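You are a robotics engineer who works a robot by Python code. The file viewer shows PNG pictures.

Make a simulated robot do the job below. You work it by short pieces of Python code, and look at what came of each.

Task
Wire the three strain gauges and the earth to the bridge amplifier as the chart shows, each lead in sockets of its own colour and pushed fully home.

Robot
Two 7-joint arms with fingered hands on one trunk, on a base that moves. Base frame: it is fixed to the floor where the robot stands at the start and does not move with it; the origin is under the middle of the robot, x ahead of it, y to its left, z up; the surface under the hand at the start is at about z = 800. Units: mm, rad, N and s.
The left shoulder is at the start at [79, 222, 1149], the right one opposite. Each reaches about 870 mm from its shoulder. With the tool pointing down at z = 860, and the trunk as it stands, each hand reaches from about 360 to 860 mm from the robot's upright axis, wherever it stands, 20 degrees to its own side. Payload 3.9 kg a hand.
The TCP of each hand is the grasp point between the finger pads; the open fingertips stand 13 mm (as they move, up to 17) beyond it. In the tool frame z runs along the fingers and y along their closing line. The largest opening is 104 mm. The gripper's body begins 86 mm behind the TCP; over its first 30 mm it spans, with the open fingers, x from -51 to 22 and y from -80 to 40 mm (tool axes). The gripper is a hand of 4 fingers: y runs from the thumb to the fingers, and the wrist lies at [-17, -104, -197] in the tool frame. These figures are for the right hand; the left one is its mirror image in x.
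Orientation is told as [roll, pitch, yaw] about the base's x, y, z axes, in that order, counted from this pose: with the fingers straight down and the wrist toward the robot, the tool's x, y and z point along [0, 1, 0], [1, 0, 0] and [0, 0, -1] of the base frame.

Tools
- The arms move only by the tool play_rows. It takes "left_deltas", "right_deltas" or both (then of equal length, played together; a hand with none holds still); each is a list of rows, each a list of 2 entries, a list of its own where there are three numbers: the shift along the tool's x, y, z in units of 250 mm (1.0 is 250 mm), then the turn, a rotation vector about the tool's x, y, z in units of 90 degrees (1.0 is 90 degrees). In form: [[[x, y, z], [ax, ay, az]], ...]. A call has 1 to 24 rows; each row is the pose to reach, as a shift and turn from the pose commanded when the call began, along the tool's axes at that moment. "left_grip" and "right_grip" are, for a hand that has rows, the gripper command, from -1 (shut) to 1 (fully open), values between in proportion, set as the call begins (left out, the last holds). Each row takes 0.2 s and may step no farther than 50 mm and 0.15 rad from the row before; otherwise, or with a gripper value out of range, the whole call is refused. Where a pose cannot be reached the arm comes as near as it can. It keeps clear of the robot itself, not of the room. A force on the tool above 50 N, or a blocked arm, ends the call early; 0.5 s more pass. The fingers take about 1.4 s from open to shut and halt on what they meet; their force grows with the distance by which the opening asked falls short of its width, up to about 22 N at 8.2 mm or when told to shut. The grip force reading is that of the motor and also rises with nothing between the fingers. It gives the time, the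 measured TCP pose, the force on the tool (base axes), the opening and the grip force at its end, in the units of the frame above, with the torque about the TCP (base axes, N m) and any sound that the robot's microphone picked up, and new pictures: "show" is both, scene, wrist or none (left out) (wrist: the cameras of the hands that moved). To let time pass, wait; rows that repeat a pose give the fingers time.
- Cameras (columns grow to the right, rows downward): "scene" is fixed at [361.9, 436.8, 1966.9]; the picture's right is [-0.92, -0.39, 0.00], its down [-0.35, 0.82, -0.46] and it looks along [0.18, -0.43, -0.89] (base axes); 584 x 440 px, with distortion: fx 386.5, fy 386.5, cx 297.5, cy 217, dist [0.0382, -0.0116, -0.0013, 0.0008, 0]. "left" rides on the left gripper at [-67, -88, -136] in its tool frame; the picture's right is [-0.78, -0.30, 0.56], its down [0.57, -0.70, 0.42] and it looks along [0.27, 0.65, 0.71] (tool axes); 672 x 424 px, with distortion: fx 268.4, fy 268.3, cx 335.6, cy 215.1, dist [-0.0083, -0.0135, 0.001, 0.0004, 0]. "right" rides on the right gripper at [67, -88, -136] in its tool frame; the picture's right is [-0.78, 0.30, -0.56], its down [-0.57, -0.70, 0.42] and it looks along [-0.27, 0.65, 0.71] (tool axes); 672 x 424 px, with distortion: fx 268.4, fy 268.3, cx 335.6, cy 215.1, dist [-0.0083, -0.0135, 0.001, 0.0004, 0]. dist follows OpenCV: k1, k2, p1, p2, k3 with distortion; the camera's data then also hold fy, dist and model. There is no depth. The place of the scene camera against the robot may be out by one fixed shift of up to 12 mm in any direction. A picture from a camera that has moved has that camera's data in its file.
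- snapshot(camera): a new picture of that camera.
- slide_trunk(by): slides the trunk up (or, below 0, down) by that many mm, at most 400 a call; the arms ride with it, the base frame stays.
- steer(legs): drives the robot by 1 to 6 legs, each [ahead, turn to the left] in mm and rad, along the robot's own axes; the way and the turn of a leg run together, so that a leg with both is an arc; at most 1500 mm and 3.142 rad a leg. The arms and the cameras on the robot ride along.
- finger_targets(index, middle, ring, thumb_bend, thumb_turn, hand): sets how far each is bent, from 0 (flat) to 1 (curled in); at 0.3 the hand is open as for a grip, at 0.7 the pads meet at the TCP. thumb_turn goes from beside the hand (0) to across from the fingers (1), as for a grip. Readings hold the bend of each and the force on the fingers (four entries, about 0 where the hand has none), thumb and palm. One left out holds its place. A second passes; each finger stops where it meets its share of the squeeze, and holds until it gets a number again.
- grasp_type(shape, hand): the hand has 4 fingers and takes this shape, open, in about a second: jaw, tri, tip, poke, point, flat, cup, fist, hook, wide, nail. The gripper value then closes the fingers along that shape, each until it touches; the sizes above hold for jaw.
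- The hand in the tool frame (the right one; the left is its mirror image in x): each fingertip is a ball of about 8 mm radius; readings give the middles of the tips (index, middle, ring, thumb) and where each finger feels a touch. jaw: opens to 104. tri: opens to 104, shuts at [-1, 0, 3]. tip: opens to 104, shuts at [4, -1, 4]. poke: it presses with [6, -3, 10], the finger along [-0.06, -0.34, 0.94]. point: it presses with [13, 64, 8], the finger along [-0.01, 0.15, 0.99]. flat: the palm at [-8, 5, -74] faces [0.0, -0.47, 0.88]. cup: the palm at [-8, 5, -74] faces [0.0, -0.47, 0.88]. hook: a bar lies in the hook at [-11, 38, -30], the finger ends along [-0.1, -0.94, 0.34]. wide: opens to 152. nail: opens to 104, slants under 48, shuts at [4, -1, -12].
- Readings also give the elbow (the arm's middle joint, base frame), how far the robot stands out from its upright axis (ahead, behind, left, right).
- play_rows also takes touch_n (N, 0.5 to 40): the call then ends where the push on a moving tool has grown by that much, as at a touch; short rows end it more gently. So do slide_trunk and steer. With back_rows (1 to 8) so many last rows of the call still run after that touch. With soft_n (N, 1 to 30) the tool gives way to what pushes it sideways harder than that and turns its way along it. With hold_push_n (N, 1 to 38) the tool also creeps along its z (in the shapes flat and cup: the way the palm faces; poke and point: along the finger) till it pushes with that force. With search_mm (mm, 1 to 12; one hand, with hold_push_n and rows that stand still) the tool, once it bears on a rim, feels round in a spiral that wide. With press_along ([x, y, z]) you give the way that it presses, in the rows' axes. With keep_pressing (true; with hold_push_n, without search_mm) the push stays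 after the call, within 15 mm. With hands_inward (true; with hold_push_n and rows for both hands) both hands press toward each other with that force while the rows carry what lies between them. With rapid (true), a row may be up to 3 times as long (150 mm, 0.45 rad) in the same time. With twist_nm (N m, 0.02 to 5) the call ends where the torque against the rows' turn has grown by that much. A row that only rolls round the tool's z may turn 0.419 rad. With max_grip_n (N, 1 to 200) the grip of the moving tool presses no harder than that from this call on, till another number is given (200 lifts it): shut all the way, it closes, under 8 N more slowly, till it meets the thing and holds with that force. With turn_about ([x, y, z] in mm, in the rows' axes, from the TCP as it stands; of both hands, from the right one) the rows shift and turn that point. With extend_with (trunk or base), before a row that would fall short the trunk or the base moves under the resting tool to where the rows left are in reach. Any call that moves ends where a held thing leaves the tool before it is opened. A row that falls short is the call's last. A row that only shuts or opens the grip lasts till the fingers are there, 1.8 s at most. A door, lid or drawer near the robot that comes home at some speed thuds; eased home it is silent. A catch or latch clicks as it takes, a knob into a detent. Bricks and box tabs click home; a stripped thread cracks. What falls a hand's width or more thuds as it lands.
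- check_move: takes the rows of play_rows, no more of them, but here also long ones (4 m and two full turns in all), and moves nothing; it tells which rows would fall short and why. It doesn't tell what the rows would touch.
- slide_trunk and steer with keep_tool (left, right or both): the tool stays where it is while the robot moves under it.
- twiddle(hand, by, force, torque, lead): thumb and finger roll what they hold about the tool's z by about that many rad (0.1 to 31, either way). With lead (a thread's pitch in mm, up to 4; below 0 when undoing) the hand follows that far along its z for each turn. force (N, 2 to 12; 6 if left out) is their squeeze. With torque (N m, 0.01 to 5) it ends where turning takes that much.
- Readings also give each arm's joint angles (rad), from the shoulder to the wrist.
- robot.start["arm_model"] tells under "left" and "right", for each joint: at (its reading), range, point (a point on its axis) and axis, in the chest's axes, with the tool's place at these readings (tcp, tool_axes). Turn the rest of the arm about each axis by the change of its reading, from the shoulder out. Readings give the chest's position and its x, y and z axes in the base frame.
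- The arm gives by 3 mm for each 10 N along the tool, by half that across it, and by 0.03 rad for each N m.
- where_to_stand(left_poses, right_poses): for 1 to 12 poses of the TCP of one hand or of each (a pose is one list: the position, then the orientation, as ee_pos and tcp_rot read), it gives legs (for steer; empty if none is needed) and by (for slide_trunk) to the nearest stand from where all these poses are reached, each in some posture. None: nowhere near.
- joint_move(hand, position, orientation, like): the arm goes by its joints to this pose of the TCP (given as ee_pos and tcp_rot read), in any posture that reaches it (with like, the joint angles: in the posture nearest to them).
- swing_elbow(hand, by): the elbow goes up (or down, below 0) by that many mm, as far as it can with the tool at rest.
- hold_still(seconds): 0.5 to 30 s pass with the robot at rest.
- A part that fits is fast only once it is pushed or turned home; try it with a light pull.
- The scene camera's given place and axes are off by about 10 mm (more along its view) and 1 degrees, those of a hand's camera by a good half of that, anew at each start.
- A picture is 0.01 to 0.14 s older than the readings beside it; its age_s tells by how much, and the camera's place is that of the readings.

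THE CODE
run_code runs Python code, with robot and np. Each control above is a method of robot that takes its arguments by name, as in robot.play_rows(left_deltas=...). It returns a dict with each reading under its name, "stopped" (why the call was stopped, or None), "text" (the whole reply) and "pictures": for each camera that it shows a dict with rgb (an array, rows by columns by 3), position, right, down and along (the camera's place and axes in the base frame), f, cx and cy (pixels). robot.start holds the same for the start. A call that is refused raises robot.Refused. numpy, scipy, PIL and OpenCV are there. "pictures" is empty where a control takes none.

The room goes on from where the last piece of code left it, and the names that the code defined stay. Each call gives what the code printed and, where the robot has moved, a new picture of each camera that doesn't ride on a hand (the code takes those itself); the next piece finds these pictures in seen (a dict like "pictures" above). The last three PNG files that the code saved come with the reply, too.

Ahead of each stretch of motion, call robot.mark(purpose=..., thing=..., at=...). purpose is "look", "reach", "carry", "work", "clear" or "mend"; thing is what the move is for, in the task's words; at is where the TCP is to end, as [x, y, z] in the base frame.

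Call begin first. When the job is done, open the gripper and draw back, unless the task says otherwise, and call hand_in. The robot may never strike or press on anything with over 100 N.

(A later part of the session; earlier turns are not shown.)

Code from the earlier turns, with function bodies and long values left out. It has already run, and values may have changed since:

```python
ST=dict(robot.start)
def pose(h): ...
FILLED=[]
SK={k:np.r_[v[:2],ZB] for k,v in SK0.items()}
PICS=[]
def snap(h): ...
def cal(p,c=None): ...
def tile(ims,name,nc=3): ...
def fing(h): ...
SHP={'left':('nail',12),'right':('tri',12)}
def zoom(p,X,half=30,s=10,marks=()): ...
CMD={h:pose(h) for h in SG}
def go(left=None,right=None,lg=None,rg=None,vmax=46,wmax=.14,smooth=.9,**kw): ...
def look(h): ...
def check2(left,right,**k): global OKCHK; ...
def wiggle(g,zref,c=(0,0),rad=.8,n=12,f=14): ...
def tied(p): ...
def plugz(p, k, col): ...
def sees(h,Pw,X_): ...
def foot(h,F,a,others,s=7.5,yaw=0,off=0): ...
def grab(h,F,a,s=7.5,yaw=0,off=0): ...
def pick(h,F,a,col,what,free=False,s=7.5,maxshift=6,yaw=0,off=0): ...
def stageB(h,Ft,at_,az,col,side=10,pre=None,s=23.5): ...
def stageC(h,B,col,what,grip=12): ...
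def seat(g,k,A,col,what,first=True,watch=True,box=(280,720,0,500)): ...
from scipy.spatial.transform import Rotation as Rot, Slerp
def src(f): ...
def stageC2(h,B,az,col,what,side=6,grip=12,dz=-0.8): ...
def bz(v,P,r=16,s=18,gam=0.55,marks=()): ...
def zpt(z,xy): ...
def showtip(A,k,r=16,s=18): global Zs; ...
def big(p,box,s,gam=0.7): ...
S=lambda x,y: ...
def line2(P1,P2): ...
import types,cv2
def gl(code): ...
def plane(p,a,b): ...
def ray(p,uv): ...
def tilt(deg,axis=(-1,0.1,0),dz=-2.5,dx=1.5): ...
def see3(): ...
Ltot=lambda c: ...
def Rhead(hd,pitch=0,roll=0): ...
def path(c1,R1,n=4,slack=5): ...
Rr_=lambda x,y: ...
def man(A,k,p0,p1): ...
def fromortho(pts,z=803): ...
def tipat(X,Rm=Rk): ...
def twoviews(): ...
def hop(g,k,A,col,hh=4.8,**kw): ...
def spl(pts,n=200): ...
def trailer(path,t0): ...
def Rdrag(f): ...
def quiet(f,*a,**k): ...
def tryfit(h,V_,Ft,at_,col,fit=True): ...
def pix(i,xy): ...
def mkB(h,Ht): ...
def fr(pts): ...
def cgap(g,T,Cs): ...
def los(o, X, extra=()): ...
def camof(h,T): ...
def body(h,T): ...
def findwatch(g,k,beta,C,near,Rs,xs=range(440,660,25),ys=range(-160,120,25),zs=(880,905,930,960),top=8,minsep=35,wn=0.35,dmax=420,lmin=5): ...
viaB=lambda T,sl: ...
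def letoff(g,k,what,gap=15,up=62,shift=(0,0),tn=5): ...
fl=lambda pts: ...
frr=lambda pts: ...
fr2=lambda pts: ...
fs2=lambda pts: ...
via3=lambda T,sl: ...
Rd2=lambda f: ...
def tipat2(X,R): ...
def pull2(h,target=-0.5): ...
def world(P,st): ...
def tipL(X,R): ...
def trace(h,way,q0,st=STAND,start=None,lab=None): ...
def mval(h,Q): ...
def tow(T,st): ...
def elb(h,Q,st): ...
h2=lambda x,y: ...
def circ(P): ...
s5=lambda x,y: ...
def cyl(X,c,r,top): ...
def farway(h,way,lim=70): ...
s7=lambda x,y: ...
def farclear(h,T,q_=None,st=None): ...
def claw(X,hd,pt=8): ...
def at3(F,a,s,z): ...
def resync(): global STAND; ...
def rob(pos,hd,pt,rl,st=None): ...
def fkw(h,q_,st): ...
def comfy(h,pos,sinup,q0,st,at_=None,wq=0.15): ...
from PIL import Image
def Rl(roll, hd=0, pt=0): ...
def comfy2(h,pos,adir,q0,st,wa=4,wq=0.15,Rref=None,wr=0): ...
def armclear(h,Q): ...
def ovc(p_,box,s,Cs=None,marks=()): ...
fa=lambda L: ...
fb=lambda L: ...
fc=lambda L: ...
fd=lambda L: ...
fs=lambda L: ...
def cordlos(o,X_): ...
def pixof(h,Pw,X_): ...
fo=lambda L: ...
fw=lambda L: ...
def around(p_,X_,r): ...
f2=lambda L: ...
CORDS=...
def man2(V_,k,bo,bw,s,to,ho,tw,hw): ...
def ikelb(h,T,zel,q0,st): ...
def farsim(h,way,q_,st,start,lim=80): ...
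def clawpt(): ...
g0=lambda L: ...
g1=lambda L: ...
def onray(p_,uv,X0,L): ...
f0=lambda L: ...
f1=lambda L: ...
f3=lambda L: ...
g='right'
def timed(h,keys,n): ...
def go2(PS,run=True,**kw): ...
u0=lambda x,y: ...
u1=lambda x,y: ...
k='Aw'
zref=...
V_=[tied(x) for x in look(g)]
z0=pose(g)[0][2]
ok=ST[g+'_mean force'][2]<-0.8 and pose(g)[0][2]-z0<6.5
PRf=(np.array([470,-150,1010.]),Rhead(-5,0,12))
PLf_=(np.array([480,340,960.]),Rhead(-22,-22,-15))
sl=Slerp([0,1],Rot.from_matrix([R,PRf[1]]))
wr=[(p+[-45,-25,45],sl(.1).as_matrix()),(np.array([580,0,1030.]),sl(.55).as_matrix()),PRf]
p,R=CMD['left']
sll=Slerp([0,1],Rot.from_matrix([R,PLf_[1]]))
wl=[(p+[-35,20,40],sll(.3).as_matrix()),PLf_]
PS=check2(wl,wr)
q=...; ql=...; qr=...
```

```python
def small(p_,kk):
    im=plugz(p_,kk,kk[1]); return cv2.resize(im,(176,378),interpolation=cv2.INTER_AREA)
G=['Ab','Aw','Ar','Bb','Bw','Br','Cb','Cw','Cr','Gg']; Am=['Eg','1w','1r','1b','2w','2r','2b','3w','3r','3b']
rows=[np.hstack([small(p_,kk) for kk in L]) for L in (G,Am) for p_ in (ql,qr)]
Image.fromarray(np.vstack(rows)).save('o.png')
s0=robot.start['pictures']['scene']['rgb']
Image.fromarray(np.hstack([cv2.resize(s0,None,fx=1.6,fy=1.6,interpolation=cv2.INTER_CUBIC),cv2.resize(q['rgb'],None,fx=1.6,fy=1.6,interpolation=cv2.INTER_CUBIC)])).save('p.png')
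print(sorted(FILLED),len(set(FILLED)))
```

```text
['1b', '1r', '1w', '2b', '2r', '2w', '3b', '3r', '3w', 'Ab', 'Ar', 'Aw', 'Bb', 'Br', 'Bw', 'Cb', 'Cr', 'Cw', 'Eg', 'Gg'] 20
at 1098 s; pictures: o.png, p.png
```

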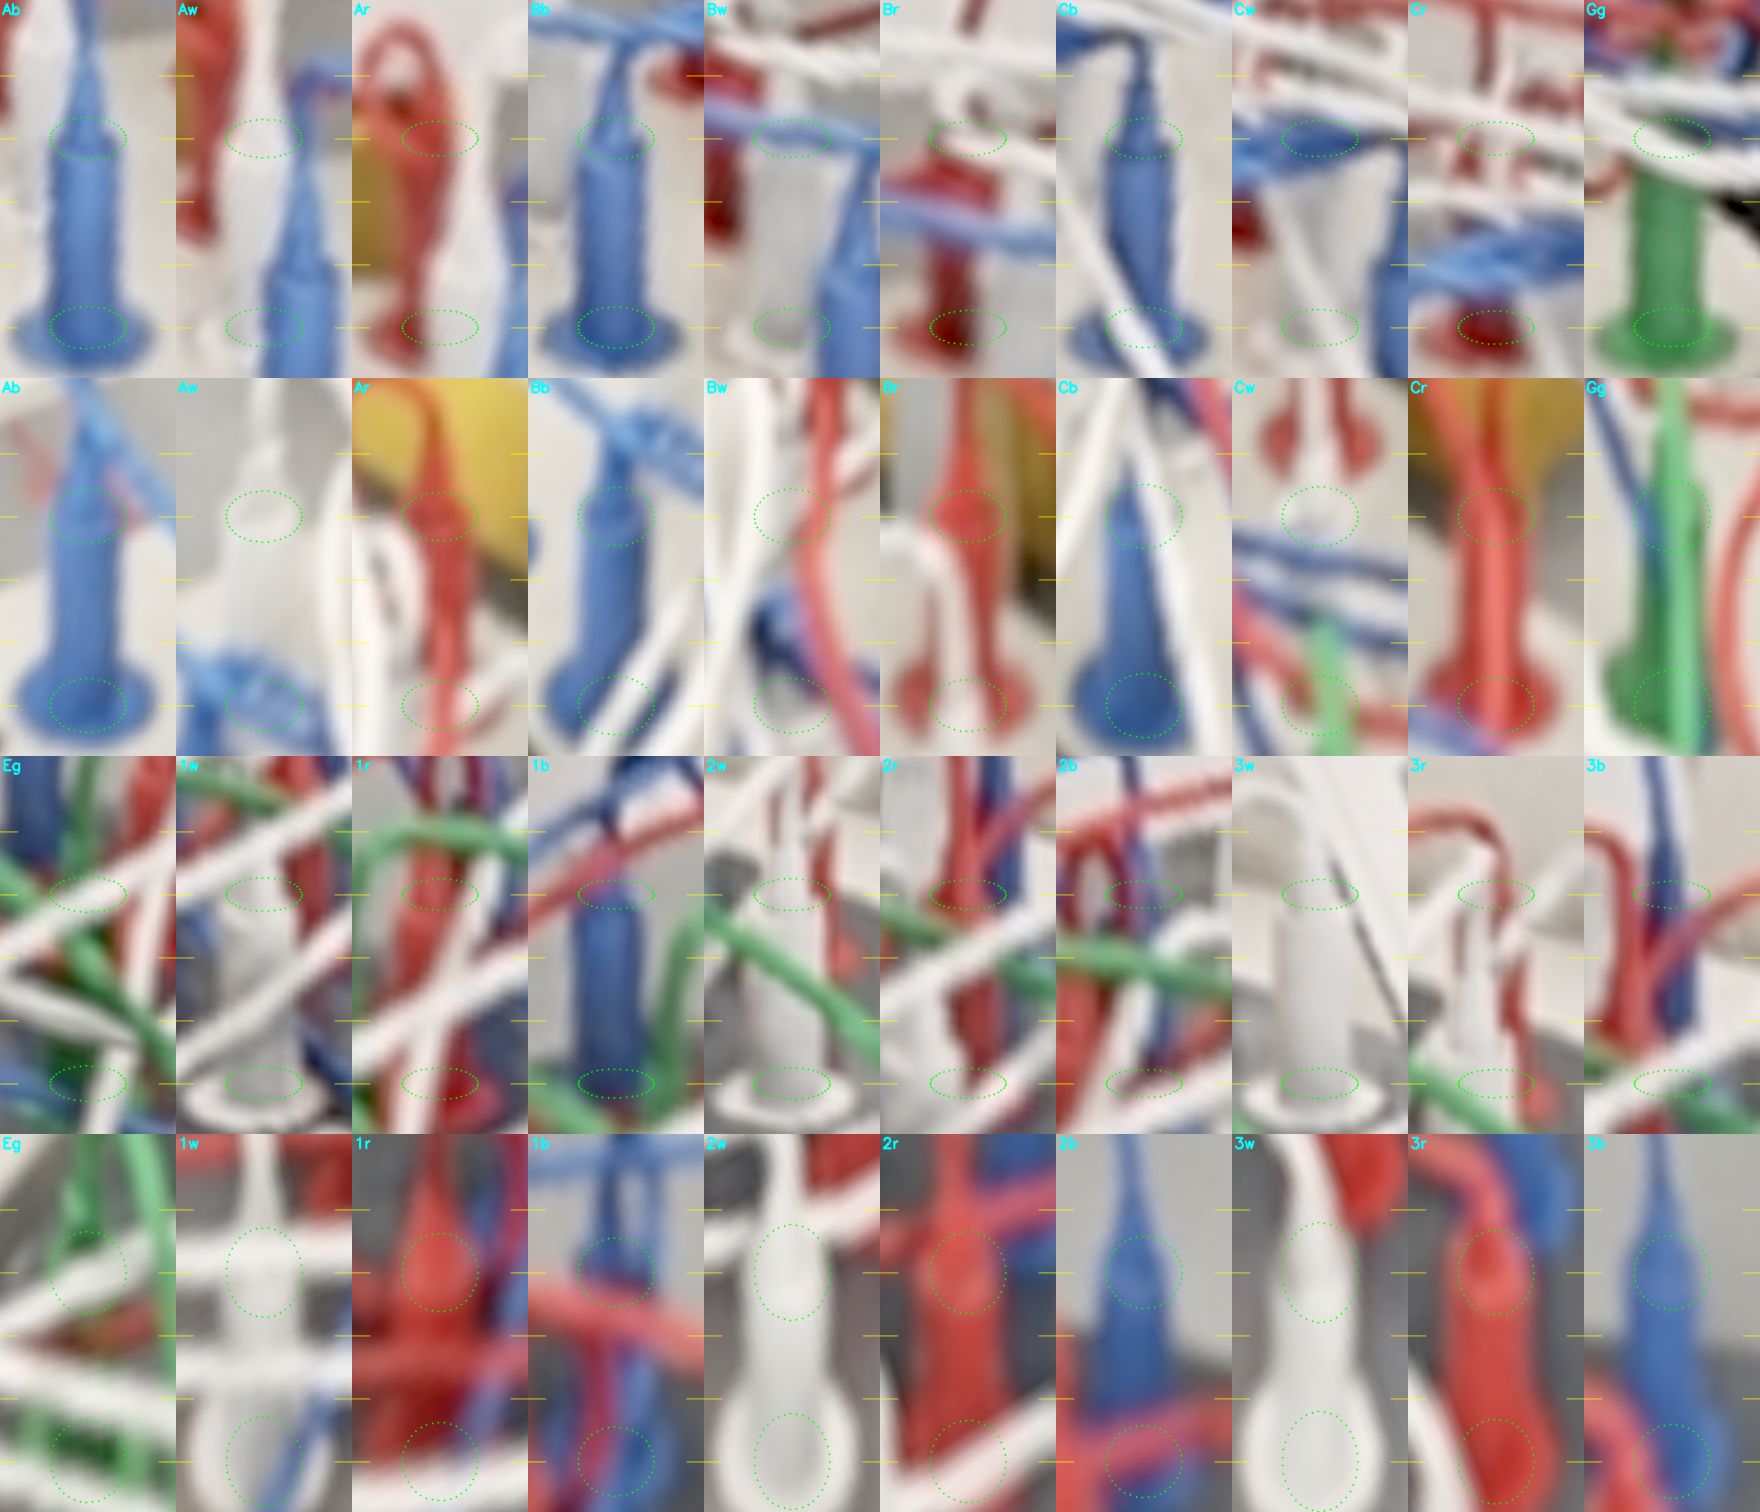

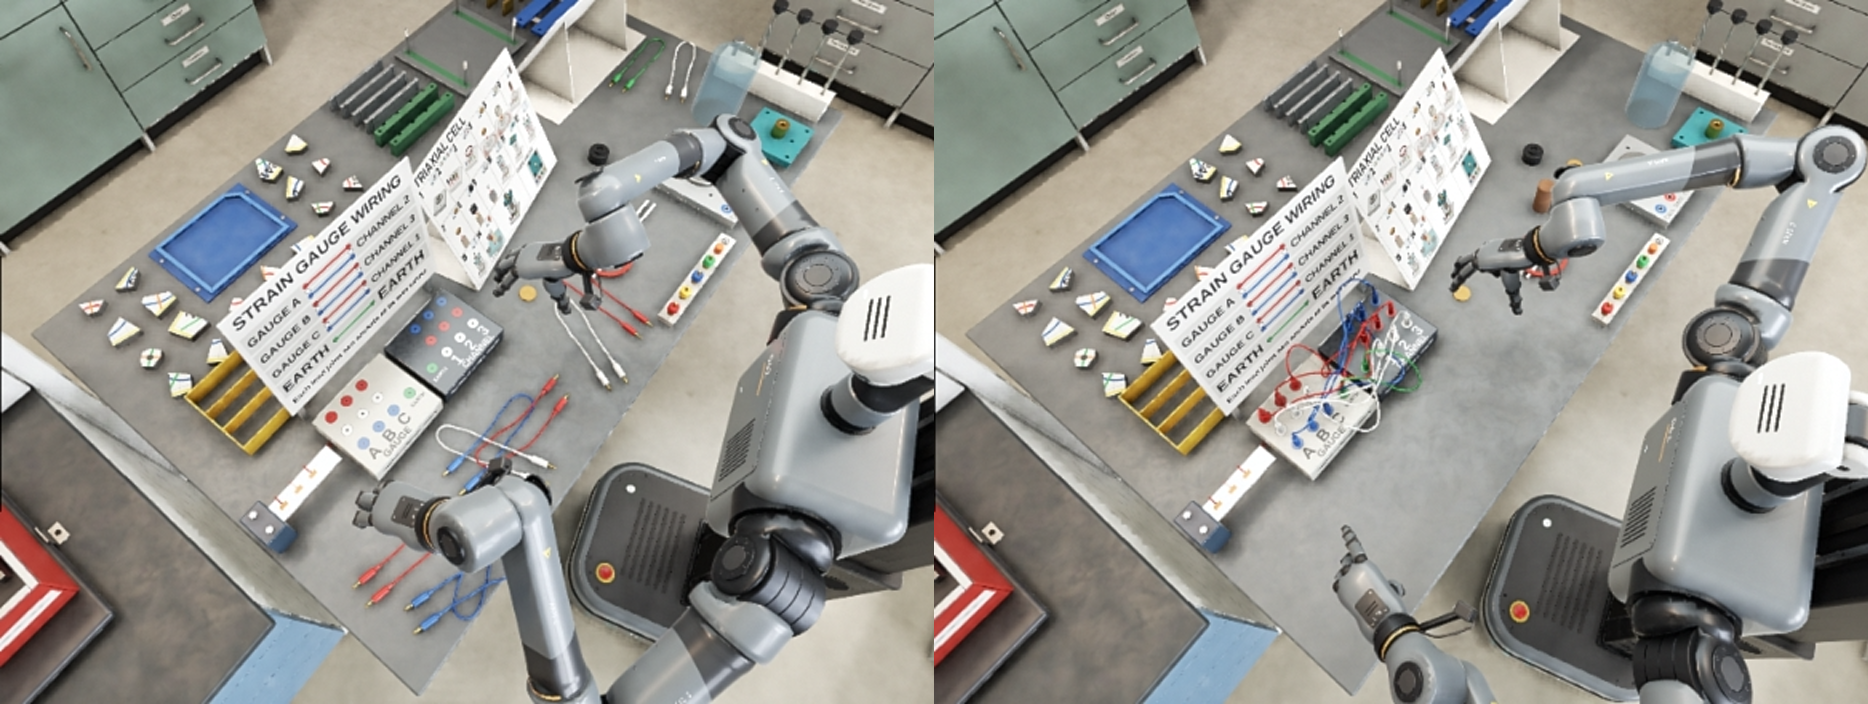

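```python
def last(cam,t0,t1): return cal([p_ for p_ in PICS if p_['cam']==cam and t0<p_['t']<t1][-1])
vL=last('left',1092,1093); vR=last('right',1092,1093); vR2=last('right',1060,1061); vL2=last('left',1060,1061); vL3=last('left',1070,1072)
r1=[small(vR,kk) for kk in ('Aw','Ab','Ar','Bw','Cw','Cr')]+[small(vL,kk) for kk in ('Bw','Br','Cw','Cr')]
r2=[small(vR2,kk) for kk in ('Bw','Br','Cw','Cr','Eg','1w','1r','1b','2r','2b')]
r3=[small(vL3,kk) for kk in ('Bw','Br','Cw','Cr','Gg','Eg')]+[small(vL2,kk) for kk in ('1r','1b','2r','3b')]
Image.fromarray(np.vstack([np.hstack(r_) for r_ in (r1,r2,r3)])).save('o.png')
```

```text
at 1098 s; pictures: o.png
```

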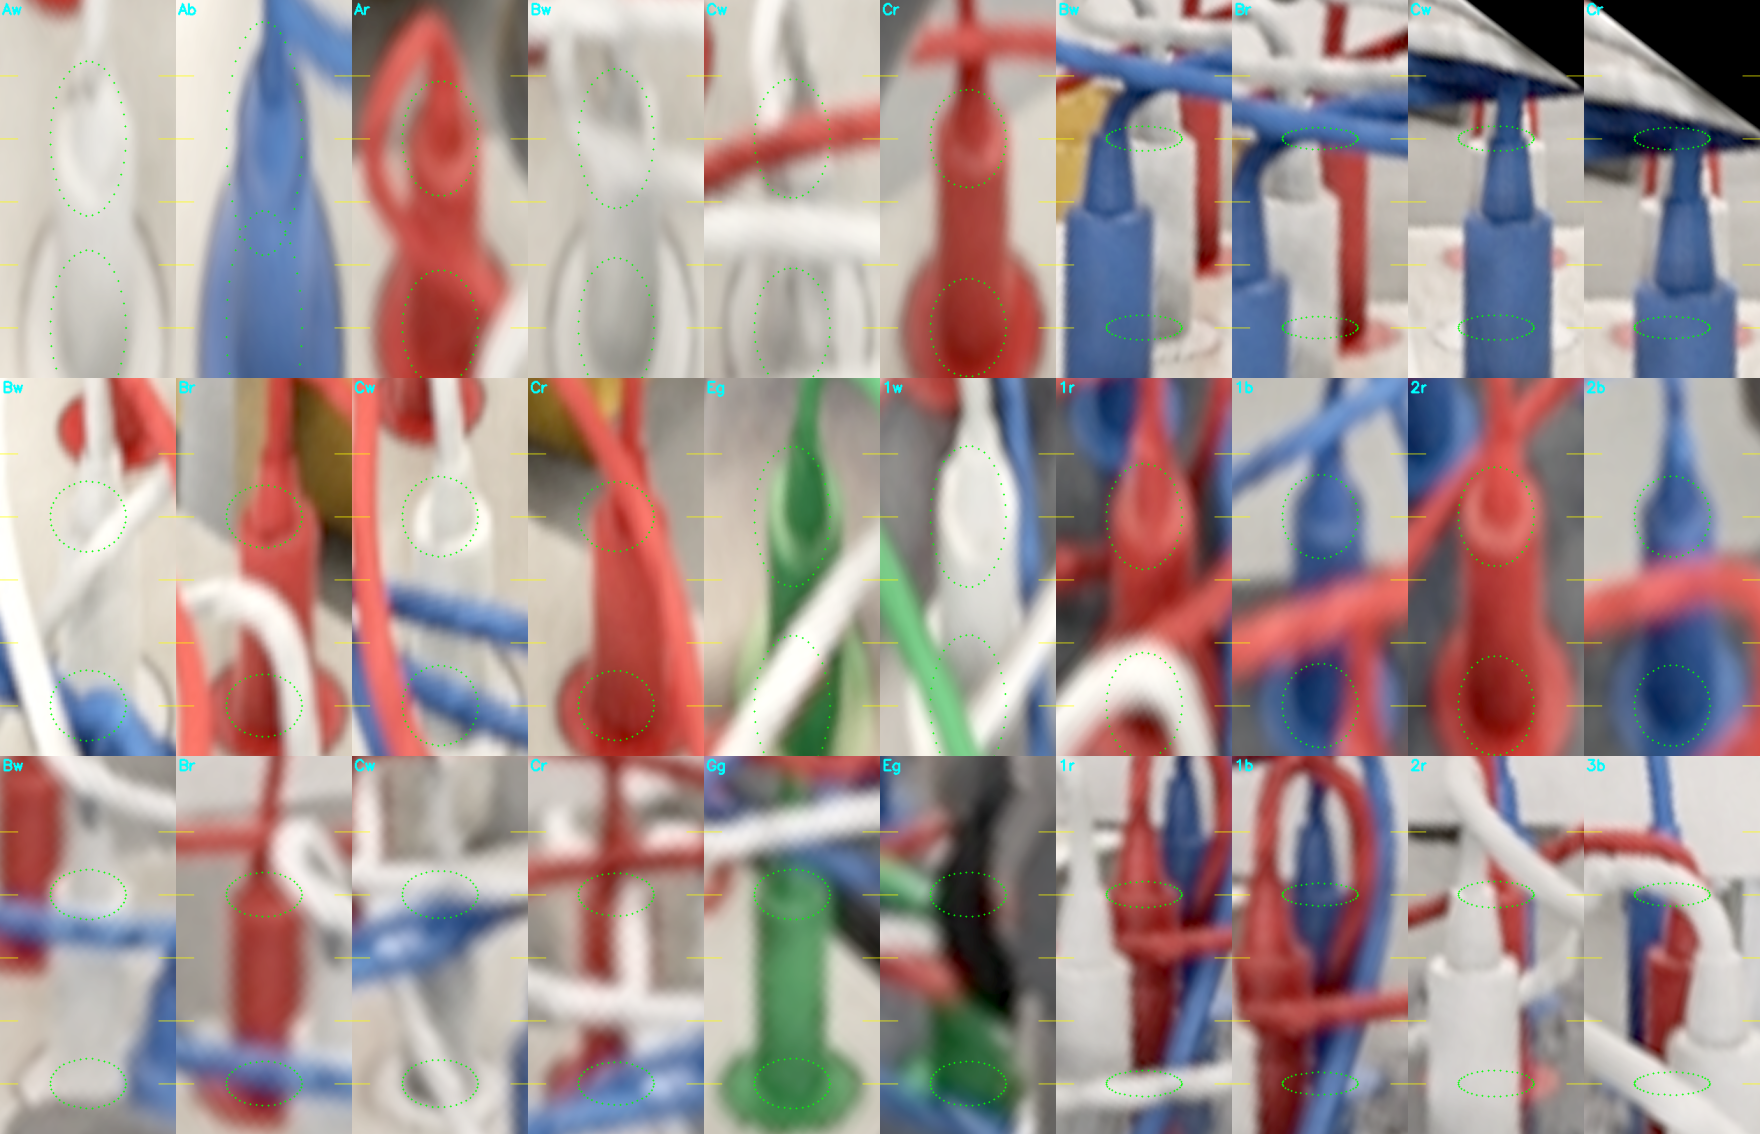

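Request:
hand_in()

```text
Handed in.
```

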